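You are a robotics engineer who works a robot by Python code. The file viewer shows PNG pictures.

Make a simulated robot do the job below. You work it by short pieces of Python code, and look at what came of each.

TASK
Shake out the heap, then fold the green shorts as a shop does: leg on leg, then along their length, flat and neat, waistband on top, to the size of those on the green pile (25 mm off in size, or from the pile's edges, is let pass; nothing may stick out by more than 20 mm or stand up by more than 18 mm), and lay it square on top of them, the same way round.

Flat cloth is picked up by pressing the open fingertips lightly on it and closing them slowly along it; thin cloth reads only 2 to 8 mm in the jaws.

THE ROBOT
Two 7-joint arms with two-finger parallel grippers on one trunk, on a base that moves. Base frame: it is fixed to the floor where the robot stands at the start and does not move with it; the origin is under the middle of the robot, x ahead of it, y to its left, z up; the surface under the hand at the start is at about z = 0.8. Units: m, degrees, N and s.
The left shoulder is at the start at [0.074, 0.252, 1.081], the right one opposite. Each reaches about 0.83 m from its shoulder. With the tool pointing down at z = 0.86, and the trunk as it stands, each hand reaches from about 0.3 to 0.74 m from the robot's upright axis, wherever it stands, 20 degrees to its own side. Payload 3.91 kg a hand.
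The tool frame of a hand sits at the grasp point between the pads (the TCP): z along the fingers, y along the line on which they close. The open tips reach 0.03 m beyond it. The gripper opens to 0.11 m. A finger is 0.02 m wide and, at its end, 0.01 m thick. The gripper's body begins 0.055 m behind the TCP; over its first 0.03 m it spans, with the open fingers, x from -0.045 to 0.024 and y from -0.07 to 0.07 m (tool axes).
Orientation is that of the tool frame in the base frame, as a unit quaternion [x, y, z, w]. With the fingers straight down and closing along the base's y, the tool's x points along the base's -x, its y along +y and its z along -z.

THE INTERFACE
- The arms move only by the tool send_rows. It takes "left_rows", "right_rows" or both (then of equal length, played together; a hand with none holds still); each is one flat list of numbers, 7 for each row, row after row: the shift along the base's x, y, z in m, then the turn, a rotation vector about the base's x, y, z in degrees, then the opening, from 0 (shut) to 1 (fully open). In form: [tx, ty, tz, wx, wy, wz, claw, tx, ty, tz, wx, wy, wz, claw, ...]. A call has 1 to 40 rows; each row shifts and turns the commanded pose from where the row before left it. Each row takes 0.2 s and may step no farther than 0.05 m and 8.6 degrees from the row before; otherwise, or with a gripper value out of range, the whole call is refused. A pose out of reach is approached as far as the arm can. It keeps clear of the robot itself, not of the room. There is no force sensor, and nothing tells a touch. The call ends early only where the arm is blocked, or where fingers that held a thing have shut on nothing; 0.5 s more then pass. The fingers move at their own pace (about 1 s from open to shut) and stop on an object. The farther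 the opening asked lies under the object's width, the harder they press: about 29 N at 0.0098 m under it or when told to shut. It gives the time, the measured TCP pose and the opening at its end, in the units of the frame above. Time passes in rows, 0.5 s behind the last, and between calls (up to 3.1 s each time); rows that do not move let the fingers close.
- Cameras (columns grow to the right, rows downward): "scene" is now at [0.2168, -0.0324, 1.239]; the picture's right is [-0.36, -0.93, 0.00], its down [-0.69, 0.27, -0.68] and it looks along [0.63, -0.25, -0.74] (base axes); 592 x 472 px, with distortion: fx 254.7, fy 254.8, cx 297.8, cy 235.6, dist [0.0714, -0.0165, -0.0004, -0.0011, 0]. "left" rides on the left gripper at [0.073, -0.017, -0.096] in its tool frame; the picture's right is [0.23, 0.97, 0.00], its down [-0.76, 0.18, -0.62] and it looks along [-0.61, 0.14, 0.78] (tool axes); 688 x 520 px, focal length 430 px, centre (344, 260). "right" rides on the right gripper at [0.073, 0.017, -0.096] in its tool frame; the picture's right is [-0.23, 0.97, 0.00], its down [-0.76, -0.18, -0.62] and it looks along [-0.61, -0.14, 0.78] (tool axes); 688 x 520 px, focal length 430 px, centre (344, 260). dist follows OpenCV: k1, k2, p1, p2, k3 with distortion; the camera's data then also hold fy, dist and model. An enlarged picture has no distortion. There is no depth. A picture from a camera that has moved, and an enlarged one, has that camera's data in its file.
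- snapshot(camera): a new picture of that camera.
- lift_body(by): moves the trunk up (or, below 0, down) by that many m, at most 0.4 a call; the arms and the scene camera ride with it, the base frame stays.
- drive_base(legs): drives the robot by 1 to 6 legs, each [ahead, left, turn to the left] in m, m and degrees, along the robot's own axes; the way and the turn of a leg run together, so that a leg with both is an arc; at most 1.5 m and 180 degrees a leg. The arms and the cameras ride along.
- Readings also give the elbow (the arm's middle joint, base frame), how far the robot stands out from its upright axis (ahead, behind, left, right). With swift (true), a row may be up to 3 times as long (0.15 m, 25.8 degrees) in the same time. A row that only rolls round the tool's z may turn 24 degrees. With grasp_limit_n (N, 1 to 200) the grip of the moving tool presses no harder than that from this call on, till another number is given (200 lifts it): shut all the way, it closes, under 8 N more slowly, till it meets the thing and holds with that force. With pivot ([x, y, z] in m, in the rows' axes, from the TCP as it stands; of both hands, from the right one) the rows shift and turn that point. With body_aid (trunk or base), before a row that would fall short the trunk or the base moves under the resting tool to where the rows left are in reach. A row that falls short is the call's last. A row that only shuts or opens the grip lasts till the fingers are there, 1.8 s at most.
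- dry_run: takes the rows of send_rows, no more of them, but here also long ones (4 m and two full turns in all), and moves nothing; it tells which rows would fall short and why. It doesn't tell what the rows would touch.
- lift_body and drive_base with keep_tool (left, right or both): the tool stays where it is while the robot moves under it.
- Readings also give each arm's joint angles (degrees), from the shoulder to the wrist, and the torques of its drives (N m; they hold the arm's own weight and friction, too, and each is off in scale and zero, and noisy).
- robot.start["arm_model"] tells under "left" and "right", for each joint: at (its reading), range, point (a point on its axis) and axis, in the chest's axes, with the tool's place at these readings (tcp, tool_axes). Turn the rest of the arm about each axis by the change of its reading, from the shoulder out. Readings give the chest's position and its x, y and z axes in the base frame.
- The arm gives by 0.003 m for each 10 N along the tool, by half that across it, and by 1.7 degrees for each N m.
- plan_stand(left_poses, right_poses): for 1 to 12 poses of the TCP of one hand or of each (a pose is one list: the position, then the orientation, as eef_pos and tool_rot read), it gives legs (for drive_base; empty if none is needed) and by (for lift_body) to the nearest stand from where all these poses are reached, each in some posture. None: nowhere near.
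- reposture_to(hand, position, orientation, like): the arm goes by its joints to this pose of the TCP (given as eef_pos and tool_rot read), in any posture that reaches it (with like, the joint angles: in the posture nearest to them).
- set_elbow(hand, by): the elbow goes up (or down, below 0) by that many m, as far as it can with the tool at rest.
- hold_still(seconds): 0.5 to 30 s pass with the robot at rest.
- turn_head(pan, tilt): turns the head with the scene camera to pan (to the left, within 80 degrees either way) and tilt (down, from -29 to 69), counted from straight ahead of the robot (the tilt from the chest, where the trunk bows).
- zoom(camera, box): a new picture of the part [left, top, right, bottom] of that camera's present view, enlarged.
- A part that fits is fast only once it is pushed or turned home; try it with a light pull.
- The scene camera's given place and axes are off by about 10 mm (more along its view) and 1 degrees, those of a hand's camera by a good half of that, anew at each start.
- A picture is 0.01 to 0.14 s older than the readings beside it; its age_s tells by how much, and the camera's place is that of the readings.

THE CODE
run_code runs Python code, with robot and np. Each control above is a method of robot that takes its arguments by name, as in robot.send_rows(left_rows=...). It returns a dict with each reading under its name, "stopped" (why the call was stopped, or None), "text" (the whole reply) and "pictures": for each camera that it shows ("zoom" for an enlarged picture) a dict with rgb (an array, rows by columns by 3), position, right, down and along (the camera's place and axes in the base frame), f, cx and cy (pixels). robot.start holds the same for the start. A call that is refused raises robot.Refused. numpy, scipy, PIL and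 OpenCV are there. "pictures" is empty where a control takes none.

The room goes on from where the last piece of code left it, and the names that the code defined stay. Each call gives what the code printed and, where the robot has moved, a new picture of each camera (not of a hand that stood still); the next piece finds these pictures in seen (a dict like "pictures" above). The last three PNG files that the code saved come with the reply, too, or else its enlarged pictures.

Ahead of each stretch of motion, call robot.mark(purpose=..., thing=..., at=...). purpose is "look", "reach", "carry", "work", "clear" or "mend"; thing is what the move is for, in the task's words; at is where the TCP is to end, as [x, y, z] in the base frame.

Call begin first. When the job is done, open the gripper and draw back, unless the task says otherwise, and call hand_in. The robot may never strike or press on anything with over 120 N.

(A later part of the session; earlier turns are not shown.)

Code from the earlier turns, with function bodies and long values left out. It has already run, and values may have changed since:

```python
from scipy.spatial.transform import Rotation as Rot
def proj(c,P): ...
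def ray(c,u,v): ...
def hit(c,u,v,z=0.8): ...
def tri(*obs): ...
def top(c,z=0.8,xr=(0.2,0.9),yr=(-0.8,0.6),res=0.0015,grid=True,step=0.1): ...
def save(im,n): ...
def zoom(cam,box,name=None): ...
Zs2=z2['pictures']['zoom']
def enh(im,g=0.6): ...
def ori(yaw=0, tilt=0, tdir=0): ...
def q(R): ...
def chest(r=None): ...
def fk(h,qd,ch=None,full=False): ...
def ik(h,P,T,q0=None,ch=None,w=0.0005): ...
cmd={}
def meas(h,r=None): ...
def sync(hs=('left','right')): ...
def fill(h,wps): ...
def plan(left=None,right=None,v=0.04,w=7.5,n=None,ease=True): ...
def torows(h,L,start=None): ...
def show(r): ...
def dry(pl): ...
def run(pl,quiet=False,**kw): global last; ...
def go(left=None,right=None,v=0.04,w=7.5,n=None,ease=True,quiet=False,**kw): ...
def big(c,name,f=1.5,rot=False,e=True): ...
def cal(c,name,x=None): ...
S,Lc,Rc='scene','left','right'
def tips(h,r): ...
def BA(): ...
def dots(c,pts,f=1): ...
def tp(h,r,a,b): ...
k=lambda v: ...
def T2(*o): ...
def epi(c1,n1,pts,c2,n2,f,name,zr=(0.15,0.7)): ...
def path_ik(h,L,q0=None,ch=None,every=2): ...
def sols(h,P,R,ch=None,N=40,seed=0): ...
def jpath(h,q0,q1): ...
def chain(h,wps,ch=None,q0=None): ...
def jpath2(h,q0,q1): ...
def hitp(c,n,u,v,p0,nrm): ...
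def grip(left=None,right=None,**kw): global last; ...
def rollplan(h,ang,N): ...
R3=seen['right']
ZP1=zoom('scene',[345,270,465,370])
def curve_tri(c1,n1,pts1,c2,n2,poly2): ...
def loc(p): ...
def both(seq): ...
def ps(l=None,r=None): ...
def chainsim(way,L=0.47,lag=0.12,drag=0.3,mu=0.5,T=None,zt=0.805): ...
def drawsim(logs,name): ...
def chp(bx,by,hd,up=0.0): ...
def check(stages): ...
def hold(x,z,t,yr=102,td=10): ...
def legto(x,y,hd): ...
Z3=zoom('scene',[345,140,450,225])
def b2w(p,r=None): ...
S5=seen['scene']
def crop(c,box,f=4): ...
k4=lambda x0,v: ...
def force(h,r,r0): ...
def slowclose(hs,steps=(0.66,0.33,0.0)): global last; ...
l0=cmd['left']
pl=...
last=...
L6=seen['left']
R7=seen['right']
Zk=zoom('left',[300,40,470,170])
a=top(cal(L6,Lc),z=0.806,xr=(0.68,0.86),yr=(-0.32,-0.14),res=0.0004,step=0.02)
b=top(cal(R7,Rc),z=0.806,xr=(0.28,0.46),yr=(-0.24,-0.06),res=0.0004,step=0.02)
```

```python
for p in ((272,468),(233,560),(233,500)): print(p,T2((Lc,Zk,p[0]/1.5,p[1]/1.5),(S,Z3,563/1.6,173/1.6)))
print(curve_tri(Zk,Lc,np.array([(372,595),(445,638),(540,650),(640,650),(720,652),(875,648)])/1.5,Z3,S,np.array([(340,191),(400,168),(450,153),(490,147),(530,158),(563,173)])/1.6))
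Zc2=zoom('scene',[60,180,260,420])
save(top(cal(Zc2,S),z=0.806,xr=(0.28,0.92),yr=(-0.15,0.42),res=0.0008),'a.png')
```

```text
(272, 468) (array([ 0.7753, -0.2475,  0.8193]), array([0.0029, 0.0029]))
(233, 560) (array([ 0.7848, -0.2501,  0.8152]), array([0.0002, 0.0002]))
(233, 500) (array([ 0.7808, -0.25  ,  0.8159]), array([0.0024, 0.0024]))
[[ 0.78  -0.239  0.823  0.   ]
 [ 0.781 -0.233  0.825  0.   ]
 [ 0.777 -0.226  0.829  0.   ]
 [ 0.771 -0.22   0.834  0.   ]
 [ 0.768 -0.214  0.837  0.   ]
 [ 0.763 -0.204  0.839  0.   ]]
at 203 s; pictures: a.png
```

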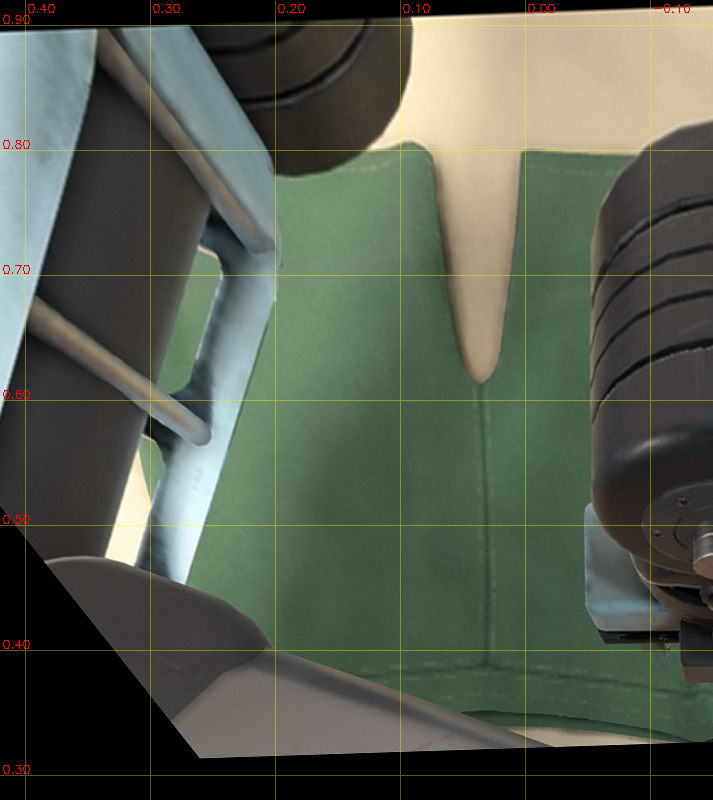

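```python
RL=ori(0,10,0);RR=ori(180)
TL=np.array([0.738,-0.256,0.0]);TRr=np.array([0.356,-0.148,0.0])
offL=np.array([0.0008,-0.002,0]);offR=np.array([0.0008,-0.0013,0])
def tcp(tip,R,z): return np.array([tip[0],tip[1],z])-0.03*R[:,2]
# emulate the end of the fold from the present stand
def asif(P,R,b):
    Rz=Rot.from_euler('z',b[2],degrees=True).as_matrix();p=Rz.T@(np.array(P)-[b[0],b[1],0])
    return b2w(p),Rot.from_euler('z',last['robot x, y, heading'][2],degrees=True).as_matrix()@Rz.T@R
be=(0.05,0.17,-12)
pl=plan(left=[(tcp(TL,RL,0.803),RL),([0.73,-0.16,0.95],RL),asif([0.73,0.315,0.85],ori(0,20,-50),be)],right=[(tcp(TRr,RR,0.803),RR),([0.356,-0.12,0.89],RR),asif([0.356,0.2,0.85],RR,be)])
ok=dry(pl);print(path_ik('left',pl['left']),path_ik('right',pl['right']))
if ok:
    robot.mark(purpose='reach',thing='right side seam of the green shorts',at=[float(a) for a in tcp(TL,RL,0.803)])
    ref=go(left=[(tcp(TL+offL,RL,0.84),RL,0.385),(tcp(TL+offL,RL,0.813),RL,0.385)],right=[(tcp(TRr+offR,RR,0.84),RR,0.385),(tcp(TRr+offR,RR,0.811),RR,0.385)],v=[0.025,0.014])
    zz={'left':0.8055,'right':0.8035};done={}
    for it in range(5):
        kw={h:[(tcp((TL+offL) if h=='left' else (TRr+offR),RL if h=='left' else RR,zz[h]),None,0.385)] for h in zz if h not in done}
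        r=go(**kw,quiet=True)
        for h in kw:
            F=force(h,r,ref);ez=r[h+'_eef_pos'][2]-cmd[h][0][2];print(h,zz[h],r[h+'_eef_pos'],round(ez,4),F)
            if ez>0.0012: done[h]=1
            else: zz[h]-=0.003
        if len(done)==2: break
```

```text
dry 11 every row is in reach
(array([ 117.,   48.,  -94.,   83.,  -91.,   63., -133.]), np.float64(0.0)) (array([ 134.,   -9., -107.,  110.,  -83.,   68.,  104.]), np.float64(0.0))
t 204.5 stopped None
left [ 0.7327 -0.2549  0.8415] err [-0.0009  0.0031 -0.001 ] 0.3 gap 0.043 q [118.3, 4.2, -98.5, 43.9, -94.4, 77.2, -119.0] tq [25.93, 0.92, 6.01, -1.87, -0.03, 0.39, 0.02]
right [ 0.3558 -0.1476  0.8406] err [-0.001   0.0017 -0.0004] 0.3 gap 0.0427 q [134.2, -3.0, -109.7, 116.2, -86.4, 66.2, 96.0] tq [20.42, 3.0, 6.34, -0.38, -0.23, -0.02, 0.11]
base [0.0541, -0.0996, -19.7] chest [0.105, -0.1201, 1.0964]
left 0.8055 [0.7326, -0.2553, 0.835] -0.0 [-0.4  0.4  1.1]
right 0.8035 [0.3558, -0.1479, 0.8355] 0.002 [-0.1 -1.   5.2]
left 0.8025 [0.7326, -0.2553, 0.8337] 0.0017 [-2.   2.2  7. ]
at 206 s; pictures: scene, right, left
```

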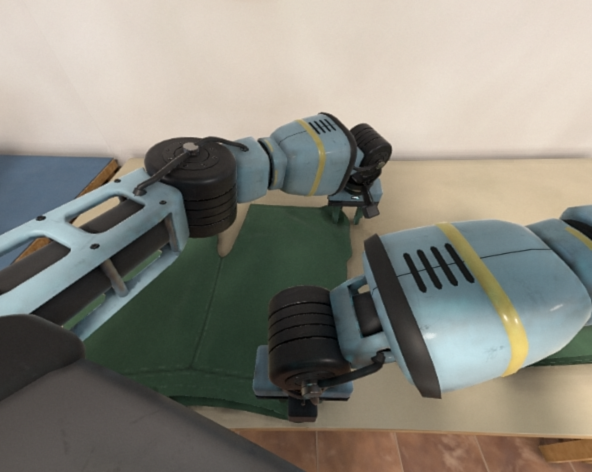

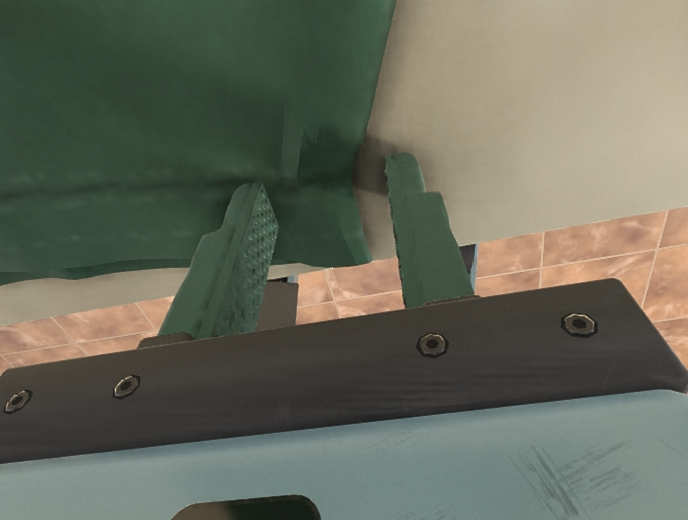

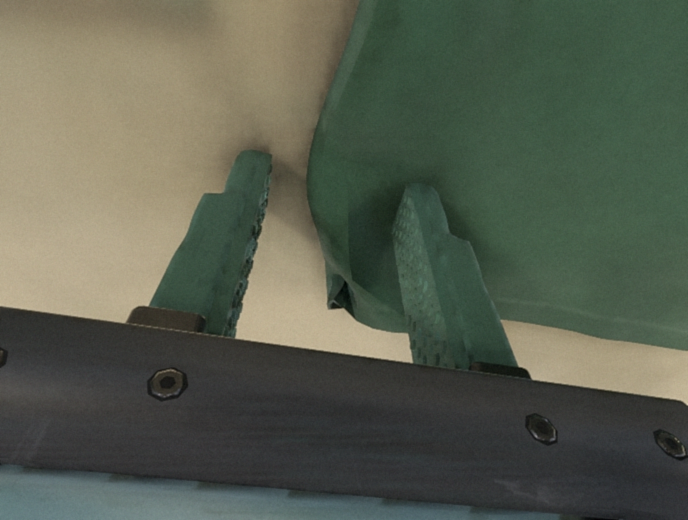

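```python
def pinch(sh,n=6):
    pl={h:[(cmd[h][0]+np.array(d)*(i+1)/n,cmd[h][1],cmd[h][2]*(1-(i+1)/n)) for i in range(n)] for h,d in sh.items()}
    for h in pl: pl[h].append(pl[h][-1])
    return run(pl)
r=pinch({'left':[0,0.017,0],'right':[0,0.017,0]})
```

```text
t 207.3 stopped None
left [ 0.7323 -0.24    0.8353] err [-0.0013  0.001   0.0033] 0.4 gap 0.0036 q [118.0, 7.6, -98.9, 48.7, -95.1, 76.4, -117.6] tq [21.4, 1.86, 4.53, -1.95, -0.33, 0.46, 0.01]
right [ 0.3562 -0.1319  0.8359] err [-0.0006  0.0004  0.0024] 0.4 gap 0.0081 q [133.2, -5.9, -109.4, 113.6, -86.3, 66.6, 96.5] tq [17.42, 0.57, 5.42, -0.08, -0.15, -0.68, 0.14]
base [0.0541, -0.0996, -19.7] chest [0.1041, -0.1202, 1.0967]
at 207 s; pictures: scene, right, left
```

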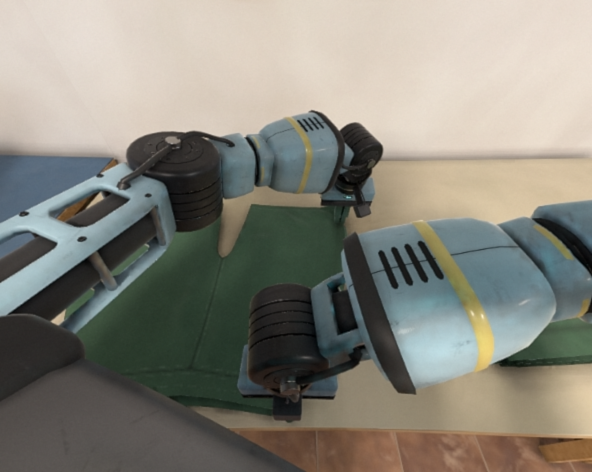

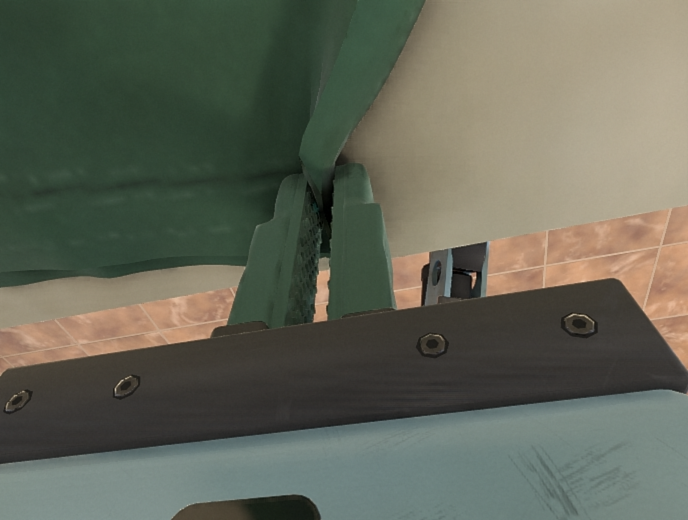

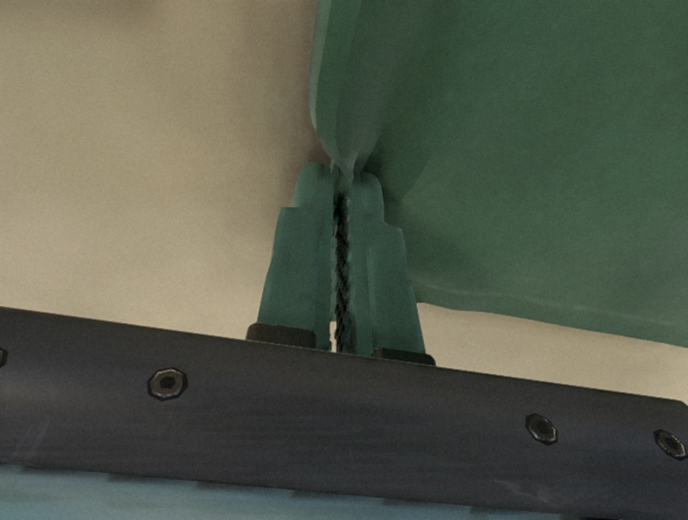

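```python
robot.mark(purpose='work',thing='right leg of the green shorts (fold leg on leg)',at=[0.731,0.31,0.85])
pl=plan(left=[([0.731,-0.228,0.88],None,0),([0.730,-0.168,0.96],None,0)],right=[([0.357,-0.128,0.86],None,0),([0.357,-0.11,0.896],None,0)],v=0.024)
if dry(pl):
    run(pl)
    Zk=zoom('left',[200,60,520,300]);big(Zk,'a.png',1.3)
```

```text
dry 8 every row is in reach
t 209.3 stopped None
left [ 0.7292 -0.1659  0.9592] err [-0.0008  0.0021 -0.0008] 0.3 gap 0.0029 q [130.7, 22.5, -97.0, 67.5, -89.5, 86.6, -115.5] tq [23.53, 0.4, 7.45, -1.98, -0.17, 0.21, -0.07]
right [ 0.356  -0.1087  0.8964] err [-0.001   0.0013  0.0004] 0.4 gap 0.0035 q [138.8, -7.4, -101.7, 111.6, -77.7, 71.1, 95.0] tq [19.53, 3.84, 6.57, -1.3, -0.16, -0.1, 0.14]
base [0.0541, -0.0996, -19.7] chest [0.105, -0.1199, 1.0962]
at 209 s; pictures: scene, right, left, a.png
```

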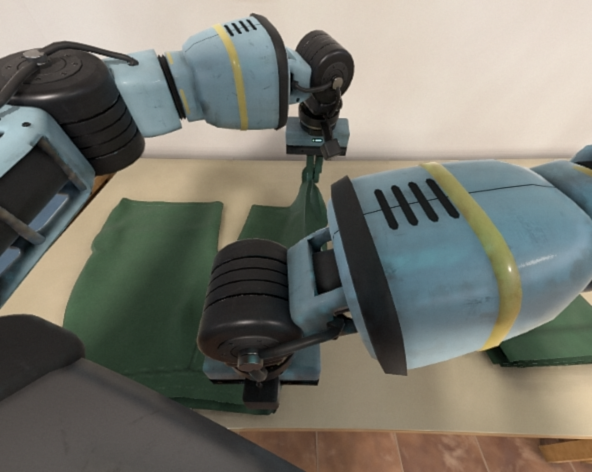

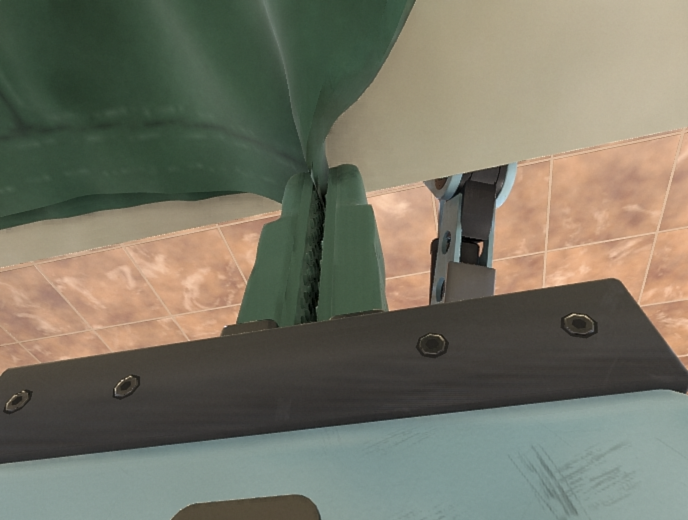

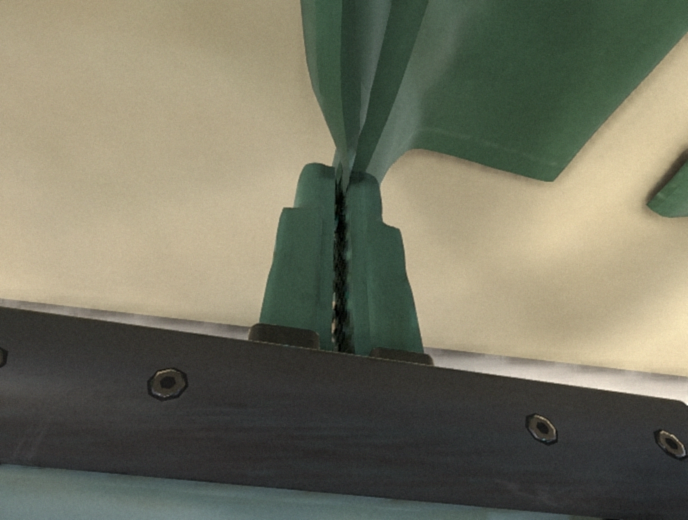

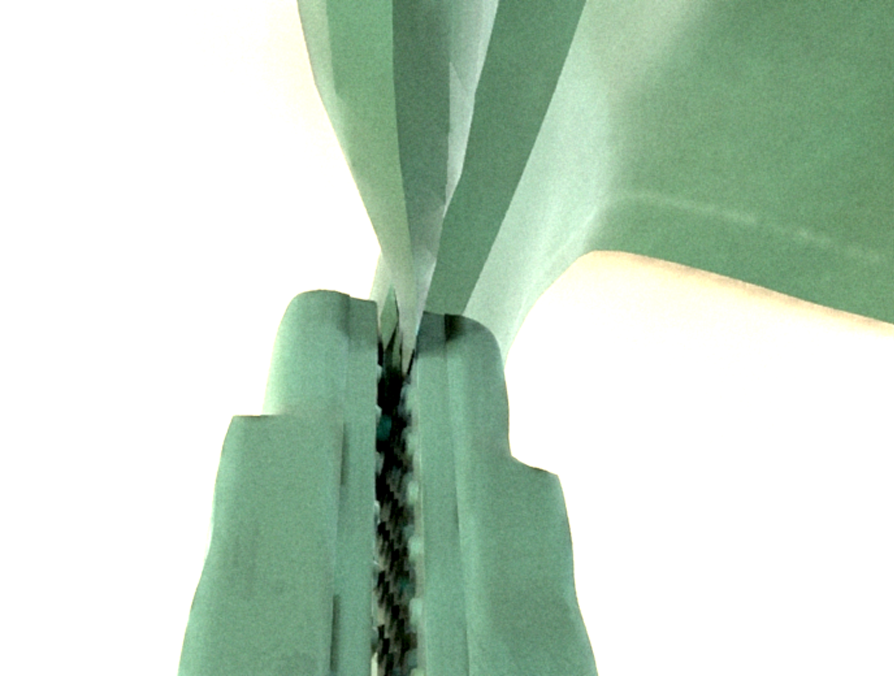

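```python
def w2b(p,r=None):
    bx,by,hd=(r or last)['robot x, y, heading'];return Rot.from_euler('z',-hd,degrees=True).apply(np.array(p)-[bx,by,0])
pr=w2b(meas('right')[0]);plf=w2b(meas('left')[0]);hd=-12
Rz=Rot.from_euler('z',hd,degrees=True)
b=np.array([0.356,0.152,0])-Rz.apply(pr);print(b,b+Rz.apply(plf))
robot.mark(purpose='work',thing='right leg of the green shorts (fold leg on leg)',at=[0.731,0.31,0.85])
last=robot.drive_base(legs=[legto(b[0],b[1],hd)]);sync();show(last)
```

```text
[ 0.0556029   0.12056752 -0.8964    ] [0.73349894 0.14531941 0.0628    ]
t 212.0 stopped None
left [0.734  0.1432 0.9597] err [0. 0. 0.] 0.0 gap 0.0029 q [130.7, 22.8, -96.8, 67.7, -89.4, 86.2, -115.6] tq [23.95, 1.52, 7.45, -1.72, -0.29, 0.36, 0.09]
right [0.3566 0.1497 0.8959] err [0. 0. 0.] 0.0 gap 0.0035 q [138.7, -7.2, -101.7, 111.8, -77.9, 70.8, 95.1] tq [19.19, 3.69, 6.89, -1.13, -0.22, -0.21, 0.13]
base [0.0509, 0.1142, -12.2] chest [0.1091, 0.1046, 1.0961]
at 212 s; pictures: scene, right, left
```

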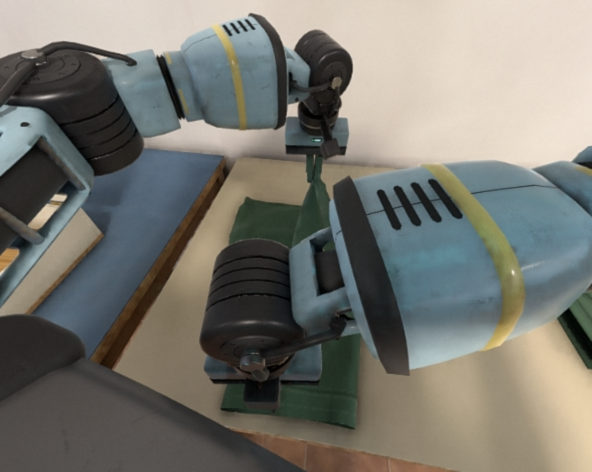

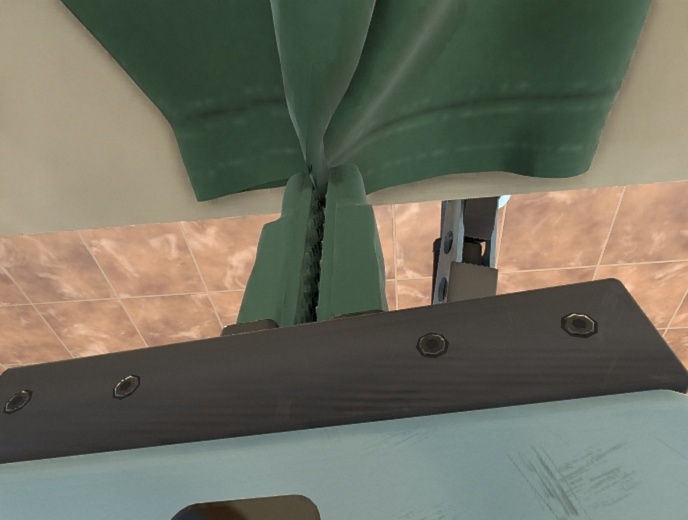

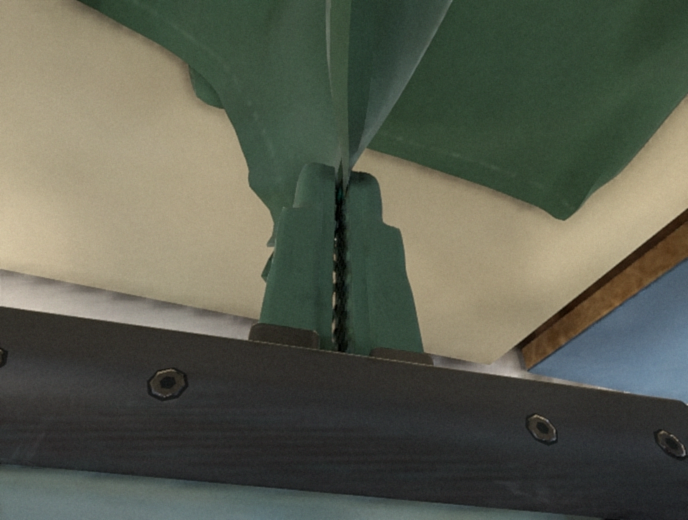

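```python
print('hem corner',hit(cal(seen['left'],Lc),567,219,0.806),'waist corner',hit(cal(seen['right'],Rc),198,201,0.806),'fold at waist',hit(cal(seen['right'],Rc),590,174,0.815))
RL2=ori(0,15,-60);RR2=ori(180,0,0)
pl=plan(left=[([0.734,0.24,0.935],ori(3,12,-30),0),(tcp([0.742,0.295],RL2,0.845),RL2,0)],right=[([0.357,0.168,0.885],RR2,0),([0.357,0.178,0.862],RR2,0)],v=0.026)
if dry(pl):
    run(pl)
    last=robot.turn_head(pan=22,tilt=46) if False else last
```

```text
hem corner [0.79617781 0.33358273 0.806     ] waist corner [0.32447019 0.22459795 0.806     ] fold at waist [0.32985871 0.03199127 0.815     ]
dry 9 every row is in reach
t 215.5 stopped None
left [0.7377 0.3023 0.8738] err [-0.0004  0.0006 -0.0002] 0.1 gap 0.0029 q [120.0, 49.3, -93.1, 78.5, -84.9, 72.0, -139.5] tq [20.7, 2.52, 8.62, -0.64, -0.2, -0.07, -0.03]
right [0.3576 0.179  0.8609] err [ 0.0006  0.001  -0.0011] 0.4 gap 0.0035 q [130.1, -11.9, -101.3, 106.4, -84.9, 75.0, 104.3] tq [19.12, 1.47, 6.76, -0.39, -0.11, -0.14, 0.16]
base [0.0509, 0.1146, -12.2] chest [0.1097, 0.1058, 1.0934]
at 216 s; pictures: scene, right, left
```

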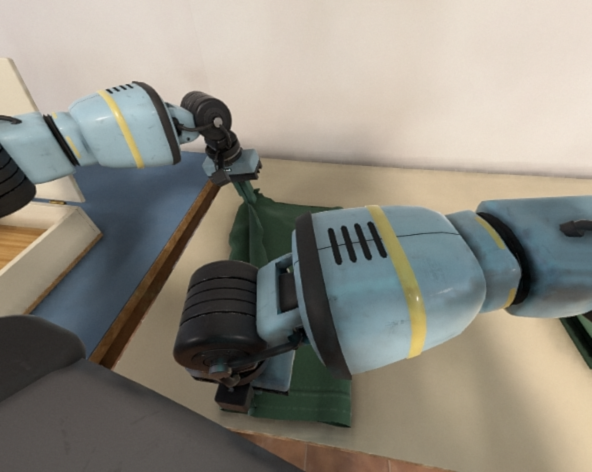

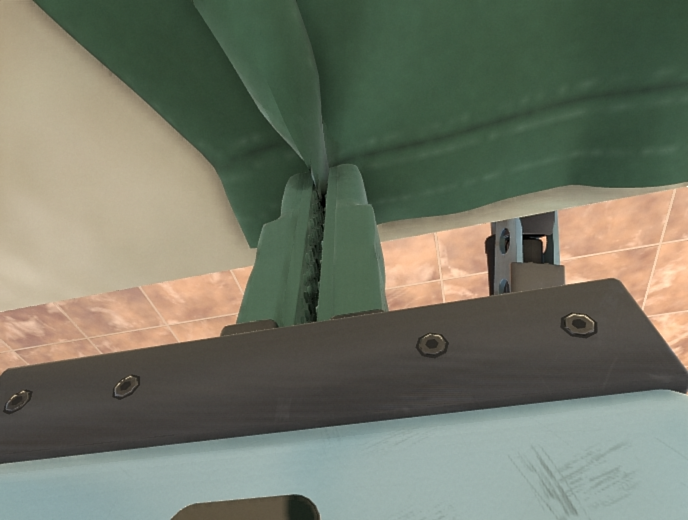

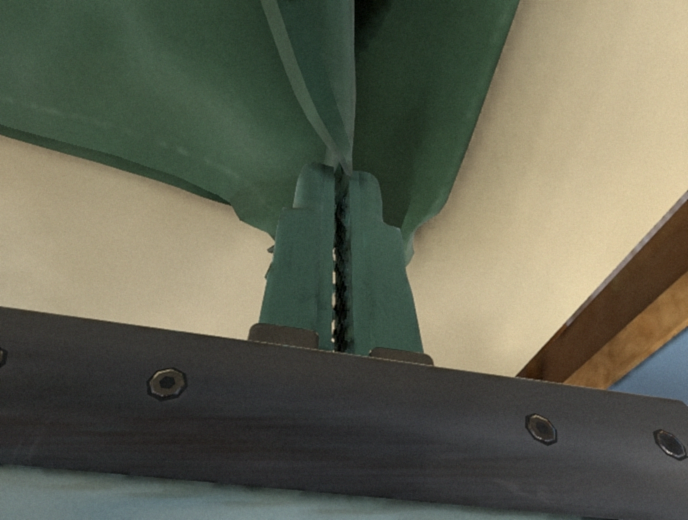

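```python
Zk=zoom('scene',[205,170,325,290]);big(Zk,'a.png',1.6)
Zk2=zoom('scene',[200,350,370,450]);big(Zk2,'b.png',1.6)
a=top(cal(seen['left'],Lc),z=0.812,xr=(0.66,0.86),yr=(0.16,0.38),res=0.0005,step=0.02)
b=top(cal(seen['right'],Rc),z=0.812,xr=(0.28,0.48),yr=(0.04,0.28),res=0.0005,step=0.02)
save(np.hstack([a,b]),'c.png')
```

```text
at 216 s; pictures: a.png, b.png, c.png
```

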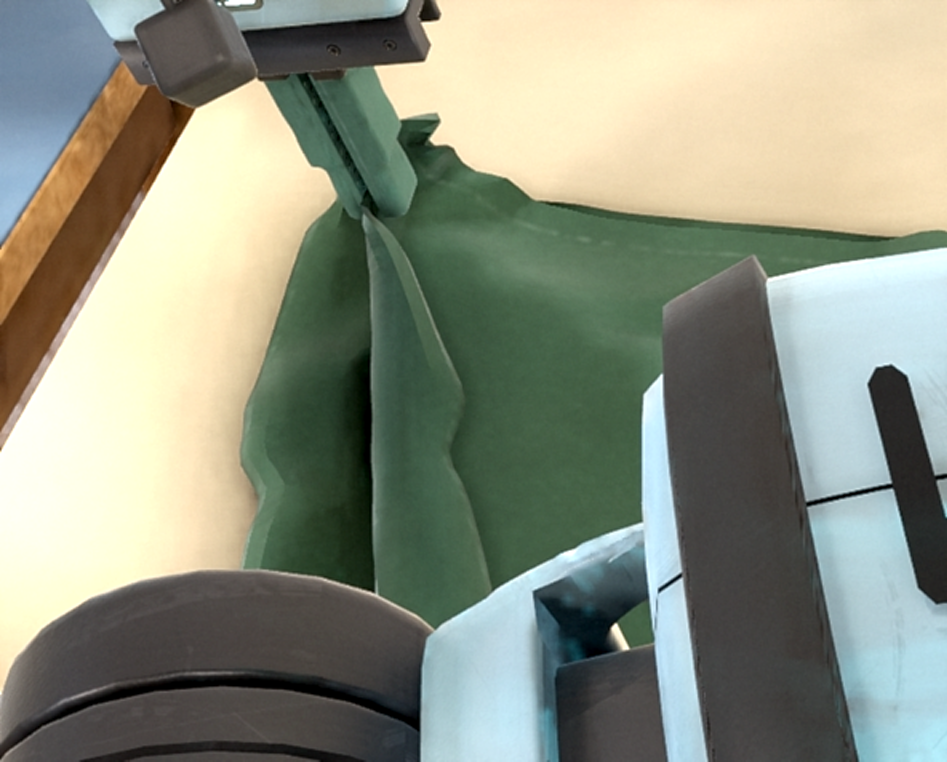

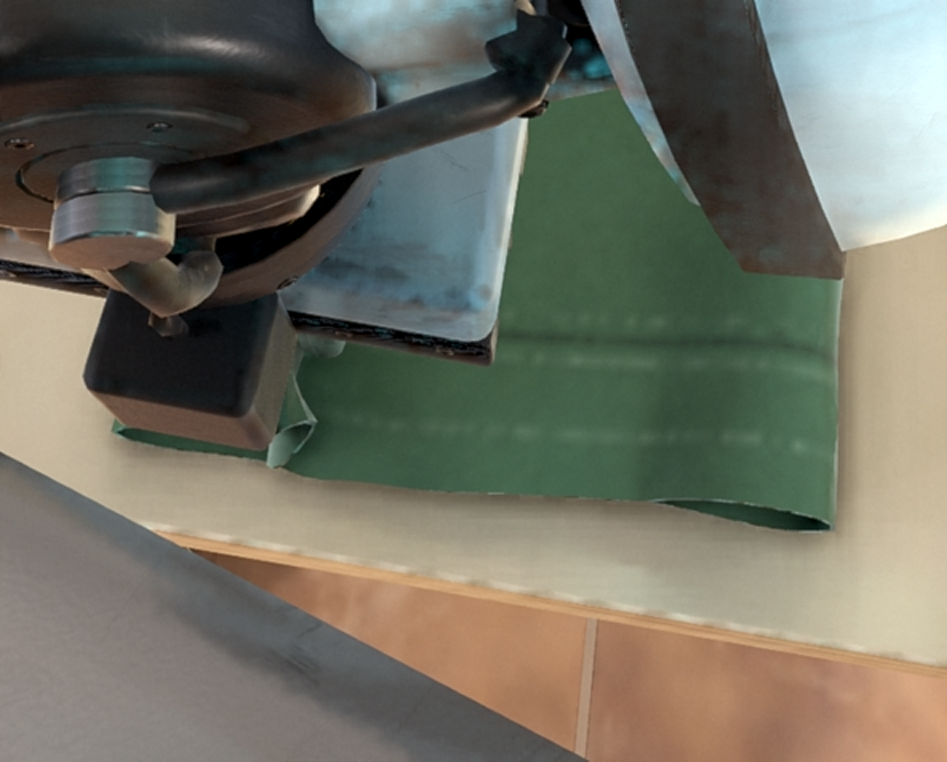

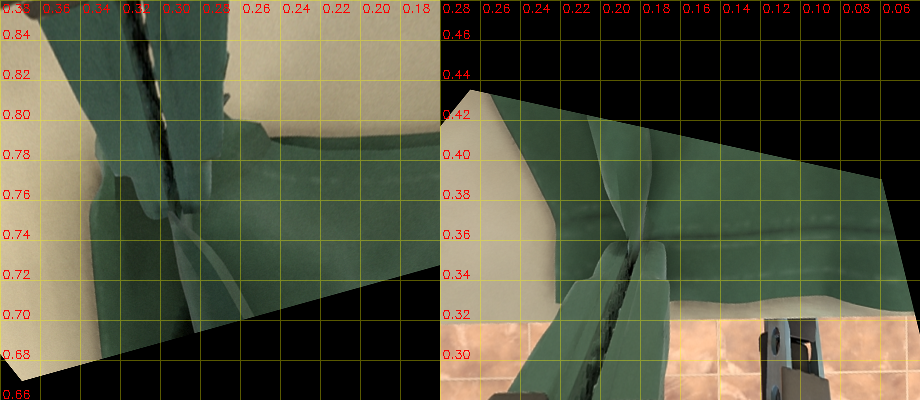

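```python
for tr in (30,22,14):
    RL3=ori(0,52,-85);RR3=ori(180,tr,-90)
    pl=plan(left=[(tcp([0.742,0.312],RL3,0.836),RL3,0)],right=[(tcp([0.357,0.19],RR3,0.824),RR3,0)],v=0.02,w=6)
    ok=dry(pl);print(path_ik('right',pl['right']),path_ik('left',pl['left']))
    if ok: break
if ok:
    run(pl)
    Zk=zoom('scene',[195,160,335,300]);big(Zk,'a.png',1.6)
```

```text
dry 8 right hand would fall short: row 4, 5, 6, 7 (row 4: the arm would meet the robot's body; short by 0.004 m and 4.0 degrees; no clear posture reaches the last pose from here; it does with the base 0.0 m ahead and 0.1 to the left; it does with the tool turned by [30.0, 0.0, 0.0] degrees about the base axes; with body_aid the robot looks for a place from which the rows are in reach)
(array([109., -21., -93.,  92., -96., 113., 102.]), np.float64(0.0421)) (array([  88.,   52.,  -51.,   64.,  -63.,   73., -170.]), np.float64(0.0))
dry 8 right hand would fall short: row 4, 5, 6, 7 (row 4: the arm would meet the robot's body; short by 0.004 m and 3.0 degrees; no clear posture reaches the last pose from here; it does with the base 0.0 m ahead and 0.1 to the left; it does with the tool turned by [30.0, 0.0, 0.0] degrees about the base axes; with body_aid the robot looks for a place from which the rows are in reach)
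(array([107., -21., -90.,  93., -99., 113., 102.]), np.float64(0.0207)) (array([  88.,   52.,  -51.,   64.,  -63.,   73., -170.]), np.float64(0.0))
dry 8 right hand would fall short: row 6, 7 (row 6: the arm would meet the robot's body; short by 0.003 m and 2.0 degrees; no clear posture reaches the last pose from here; it does with the base 0.0 m ahead and 0.1 to the left; it does with the tool turned by [15.0, 0.0, 0.0] degrees about the base axes; with body_aid the robot looks for a place from which the rows are in reach)
(array([113., -21., -93.,  94., -94., 104., 103.]), np.float64(0.0)) (array([  88.,   52.,  -51.,   64.,  -63.,   73., -170.]), np.float64(0.0))
at 216 s; pictures: scene
```

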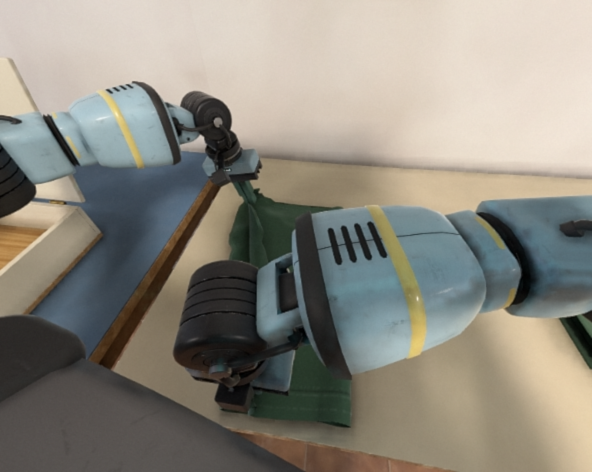

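```python
RL3=ori(4,52,-85);RR3=ori(180,2,-90)
pl=plan(left=[(tcp([0.742,0.312],RL3,0.836),RL3,0)],right=[(tcp([0.357,0.19],RR3,0.822),RR3,0)],v=0.02,w=6)
if dry(pl):
    run(pl)
    Zk=zoom('scene',[195,160,335,300]);big(Zk,'a.png',1.6)
```

```text
dry 8 every row is in reach
t 217.7 stopped None
left [0.7398 0.3365 0.8538] err [-0.0001  0.0009 -0.0007] 0.3 gap 0.0027 q [99.8, 55.4, -76.5, 63.2, -46.6, 65.6, -172.4] tq [19.37, 5.33, 8.04, 0.03, 0.35, -0.18, 0.09]
right [0.3573 0.1917 0.8522] err [0.0003 0.0007 0.0002] 0.2 gap 0.0036 q [121.7, -14.1, -98.8, 102.4, -90.3, 82.7, 104.2] tq [18.96, -0.5, 6.96, 0.78, -0.1, -0.11, 0.16]
base [0.0508, 0.1146, -12.2] chest [0.1085, 0.106, 1.0993]
at 218 s; pictures: scene, right, left, a.png
```

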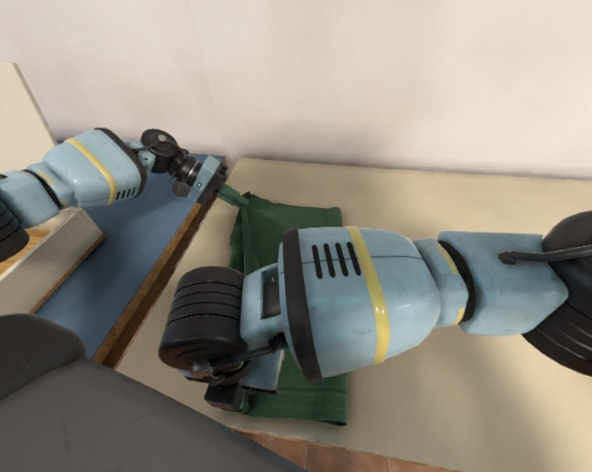

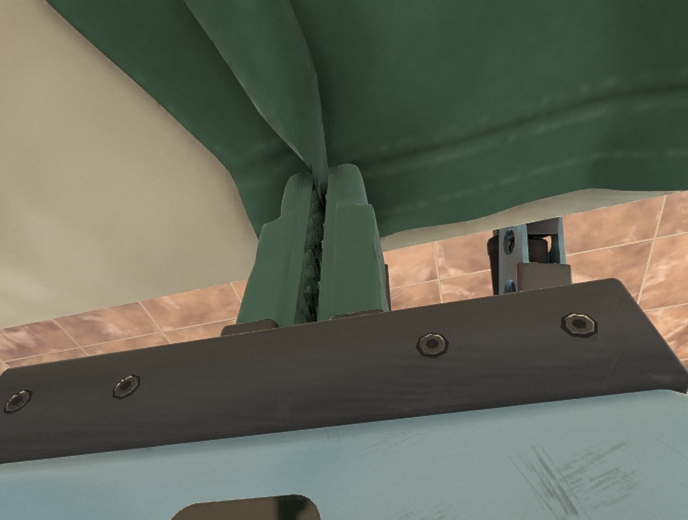

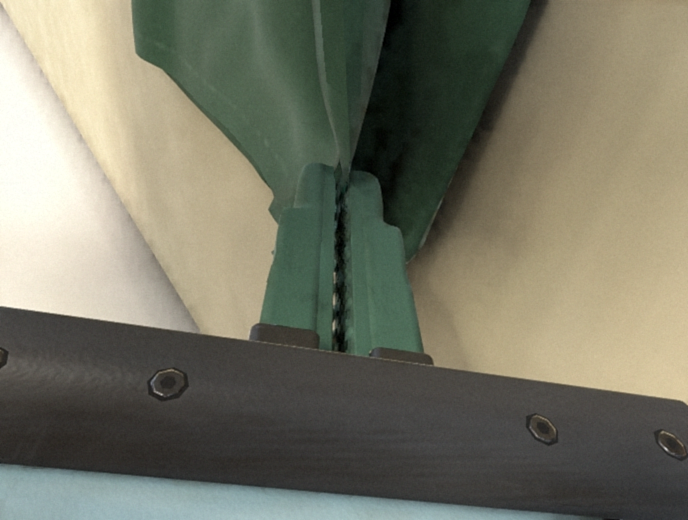

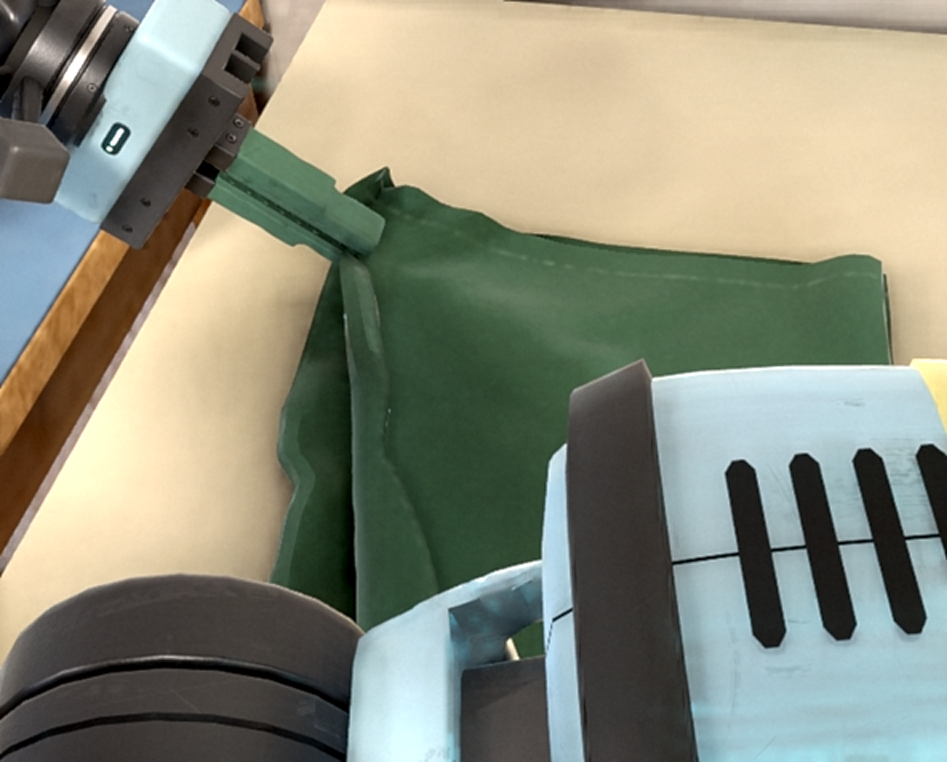

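```python
robot.mark(purpose='clear',thing='side seam of the green shorts',at=[0.62,0.36,0.95])
l0,r0=cmd['left'],cmd['right']
pl=plan(left=[(l0[0]-0.035*l0[1][:,2]+[0,0,0.008],None,0.22),([0.66,0.385,0.96],ori(10,20,-85),0.4)],right=[(r0[0]+[0,0.001,0.045],None,0.25),([0.43,-0.06,0.98],ori(150),0.5)],v=[0.02,0.042])
for h in pl: pl[h]=[(cmd[h][0],cmd[h][1],0.22)]+pl[h]
if dry(pl):
    run(pl)
    Zk=zoom('scene',[185,170,385,450]);big(Zk,'a.png',1.6)
    save(top(cal(Zk,S),z=0.81,xr=(0.28,0.86),yr=(-0.05,0.42),res=0.0007),'b.png')
```

```text
dry 11 every row is in reach
t 221.7 stopped None
left [0.66   0.3848 0.9584] err [ 0.     -0.0002 -0.0016] 0.2 gap 0.0428 q [120.8, 67.8, -82.0, 92.1, -74.8, 84.6, -133.1] tq [16.31, 0.72, 8.69, -0.93, 0.19, 0.14, -0.03]
right [ 0.43   -0.0591  0.98  ] err [0.     0.0009 0.    ] 0.2 gap 0.0558 q [129.2, 31.1, -84.3, 119.1, -78.4, 95.1, 106.5] tq [23.86, -0.41, 6.92, -1.4, -0.19, 0.13, 0.13]
base [0.0509, 0.1146, -12.2] chest [0.1087, 0.1059, 1.0987]
at 222 s; pictures: scene, right, left, a.png, b.png
```

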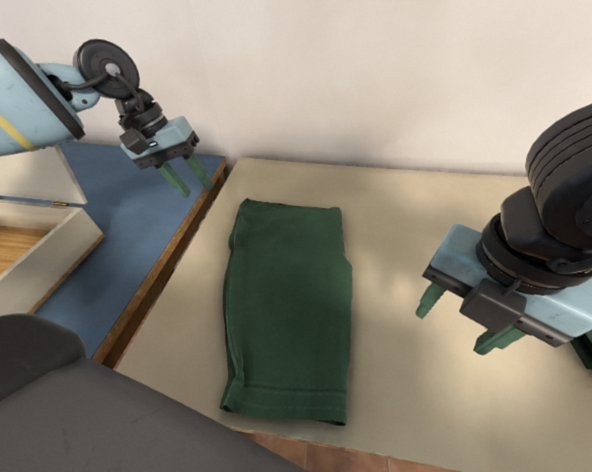

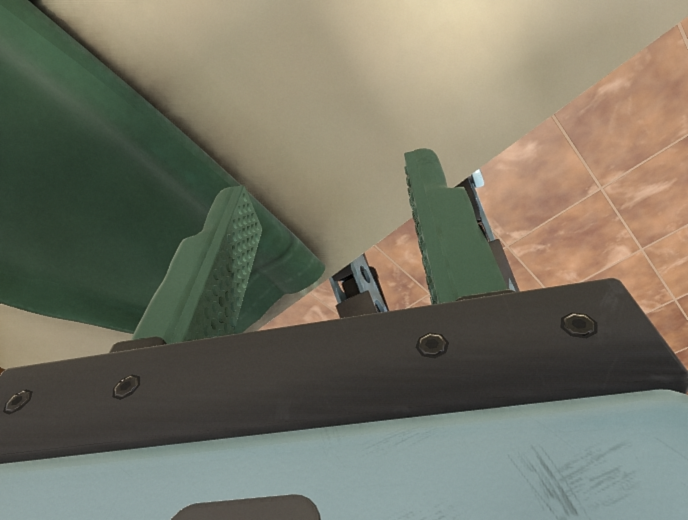

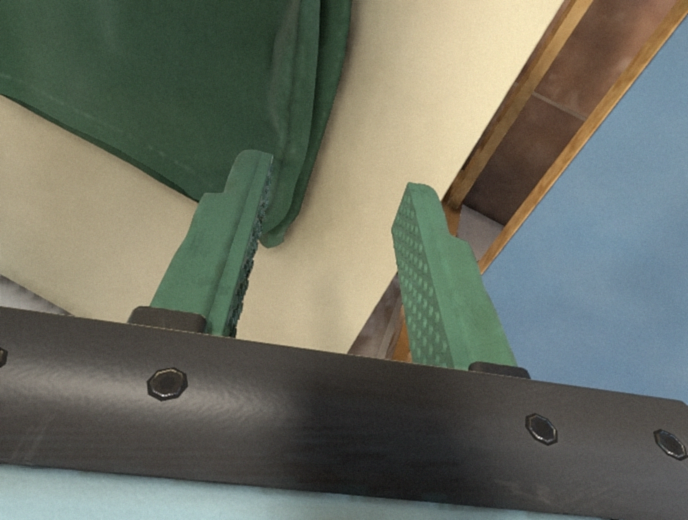

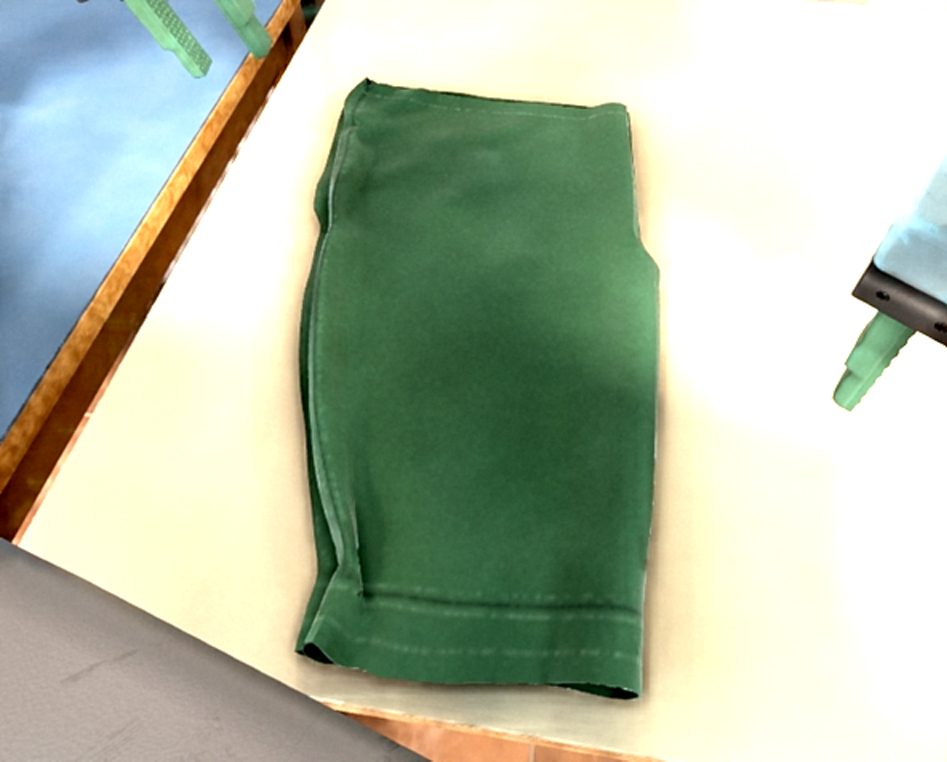

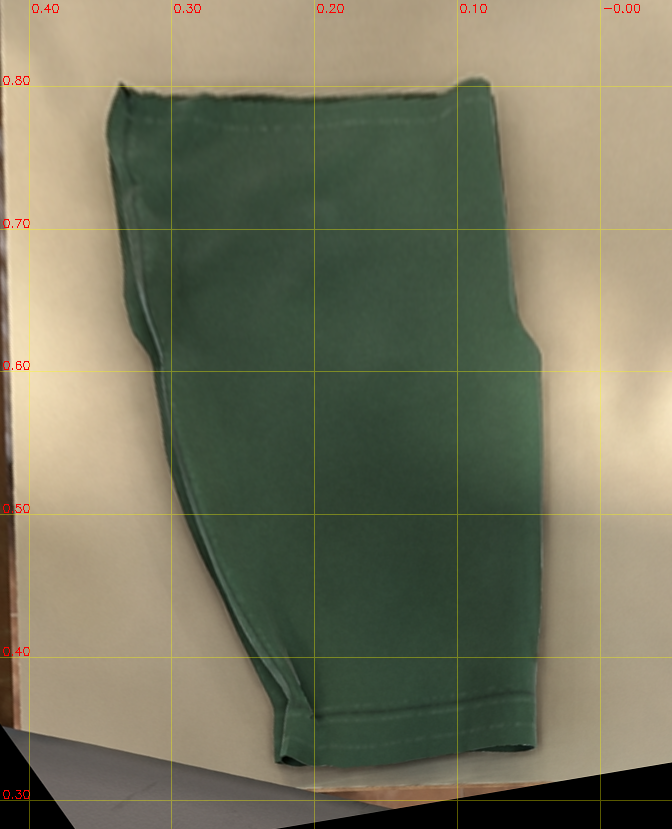

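```python
ZF1=Zk;L7=seen['left'];R8=seen['right']
ims=[top(cal(c,n),z=0.846,xr=(0.37,0.73),yr=(-0.68,-0.29),res=0.0008,step=0.05) for c,n in ((ZP1,S),(S5,S),(Zs2,S),(R3,Rc))]
save(np.vstack([np.hstack(ims[:2]),np.hstack(ims[2:])]),'a.png')
print('far right',hit(cal(ZP1,S),325/1.6,100/1.6,0.846))
```

```text
far right [ 0.68907074 -0.60628359  0.846     ]
at 222 s; pictures: a.png
```

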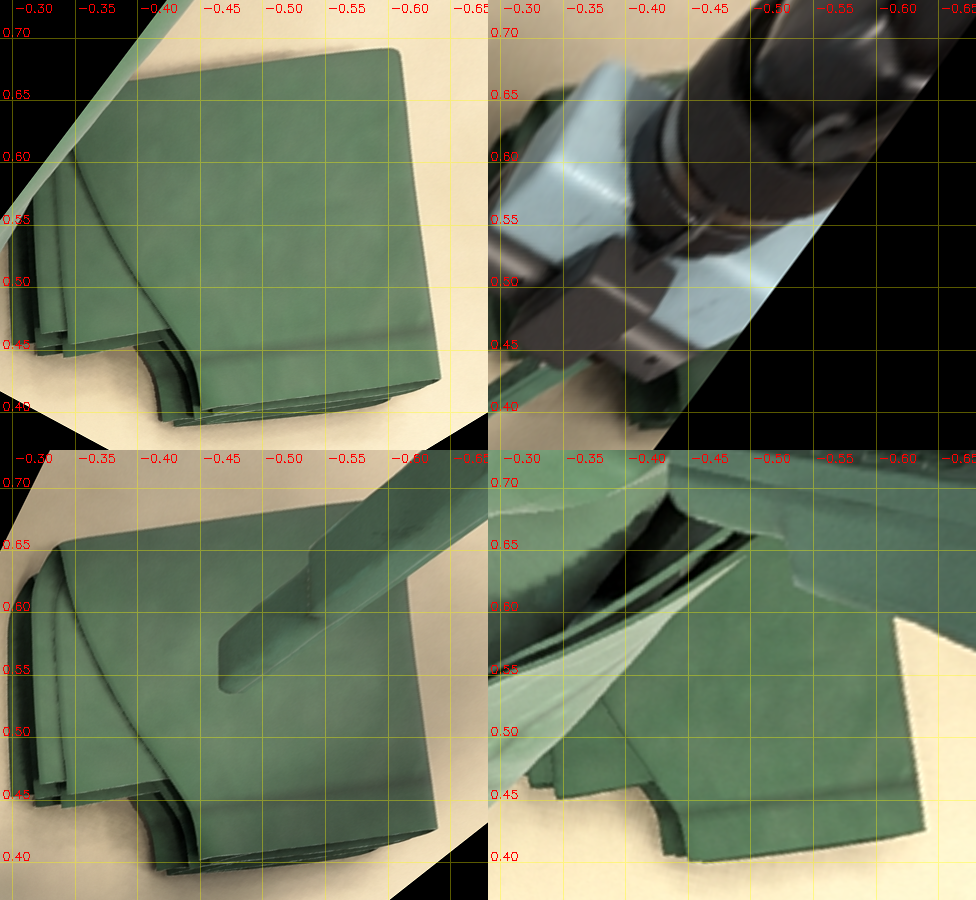

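```python
XF=0.603
RLp=ori(90,6,-90);RRp=ori(92,8,92)
TL=np.array([XF-0.001,0.281,0]);TRr=np.array([XF+0.003,0.084,0])
pl=plan(left=[(tcp(TL,RLp,0.88),RLp,0.92),(tcp(TL,RLp,0.81),RLp,0.92),(tcp(TL,RLp,1.11),ori(90,14,-60),0)],right=[(tcp(TRr,RRp,0.88),RRp,0.92),(tcp(TRr,RRp,0.81),RRp,0.92),(tcp(TRr,RRp,1.11),ori(95,14,60),0)])
dry(pl);print(path_ik('left',pl['left'][:14]),path_ik('right',pl['right'][:14]),path_ik('left',pl['left']),path_ik('right',pl['right']))
PO=np.array([0.426,-0.641,0.0]);PA=7.3;PU=np.array([np.cos(np.radians(PA)),np.sin(np.radians(PA)),0]);PV=np.array([-PU[1],PU[0],0]);PZ=0.846
def pile(u,v,h): return PO+u*PU+v*PV+[0,0,PZ+h]
def holdp(u,h,t,vl=0.239,vr=0.042,ya=0):
    out=[]
    for v,sg in ((vl,-1),(vr,1)):
        R=Rot.from_rotvec(PV*np.radians(t)).as_matrix()@ori(90+PA+(ya if sg>0 else 0),7,PA+90*sg)
        out.append((pile(u,v,h)-0.03*R[:,2],R,0.0))
    return out
print(holdp(0,0,30)[0][1][:,2])
for b in ((0.08,-0.55,-5),(0.12,-0.56,0),(0.15,-0.55,0)):
    c=chp(*b,0.005);print(b)
    check([(str((u,h,t)),c,holdp(u,h,t)) for u,h,t in ((0.1,0.28,0),(-0.03,0.21,10),(0.03,0.165,15),(0.15,0.08,25),(0.228,0.025,35),(0.228,0.025,50))])
```

```text
dry 22 every row is in reach
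(array([116.,  57., -93., 108., -91.,  79., -28.]), np.float64(0.0)) (array([117.,  -1., -93.,  66., -87.,  79., 142.]), np.float64(0.0)) (array([142.,  54., -78.,  98., -72., 103., -28.]), np.float64(0.0)) (array([141.,  -3., -78.,  57., -76.,  96., 137.]), np.float64(0.0))
[-0.47676523 -0.18394027 -0.85957018]
(0.08, -0.55, -5)
(0.1, 0.28, 0) [161  48 -92 111 -53  99 -10] 0.000 [149  14 -81  86 -60 100 157] 0.000
(-0.03, 0.21, 10) [161  53 -92 135 -42  86   6] 0.000 [152  23 -89 114 -47  85 170] 0.000
(0.03, 0.165, 15) [152  54 -99 127 -50  86  -4] 0.000 [144  18 -94 103 -50  87 161] 0.000
(0.15, 0.08, 25) [ 136   46 -105   99  -54   90  -26] 0.000 [ 130    3 -100   64  -54   98  139] 0.000
(0.228, 0.025, 35) [ 125   33 -106   66  -52  100  -44] 0.000 [ 119  -19 -104   11  -59  111  113] 0.031
(0.228, 0.025, 50) [ 122   22 -116   45  -37  113  -53] 0.000 [ 121  -19 -145   13  -13  113  113] 0.067
(0.12, -0.56, 0)
(0.1, 0.28, 0) [164  46 -93 114 -49  96 -10] 0.000 [152  21 -82  98 -55  96 166] 0.000
(-0.03, 0.21, 10) [164  50 -92 138 -39  83   5] 0.000 [ 168   26 -100  124  -36   73  170] 0.000
(0.03, 0.165, 15) [ 154   50 -100  131  -47   83   -4] 0.000 [ 159   22 -106  114  -41   74  162] 0.000
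(0.15, 0.08, 25) [ 138   43 -107  104  -53   87  -25] 0.000 [ 140   12 -112   83  -43   84  144] 0.000
(0.228, 0.025, 35) [ 127   31 -108   72  -50   97  -42] 0.000 [ 124   -6 -114   36  -43  105  125] 0.000
(0.228, 0.025, 50) [ 121   23 -107   54  -43  111  -47] 0.000 [ 124  -14 -145   23  -10  113  116] 0.026
(0.15, -0.55, 0)
(0.1, 0.28, 0) [167  46 -93 119 -46  93  -7] 0.000 [154  24 -82 105 -53  95 170] 0.000
(-0.03, 0.21, 10) [168  49 -92 142 -35  79   8] 0.000 [168  28 -98 128 -34  72 170] 0.011
(0.03, 0.165, 15) [ 158   49 -100  136  -45   79   -1] 0.000 [ 160   25 -105  121  -40   72  166] 0.000
(0.15, 0.08, 25) [ 141   44 -109  111  -52   83  -22] 0.000 [ 142   15 -113   92  -43   81  148] 0.000
(0.228, 0.025, 35) [ 129   34 -110   82  -49   92  -38] 0.000 [ 128    2 -114   55  -41   97  132] 0.000
(0.228, 0.025, 50) [ 123   27 -109   67  -40  105  -42] 0.000 [ 126  -13 -145   30  -10  113  117] 0.005
at 222 s; pictures: scene
```

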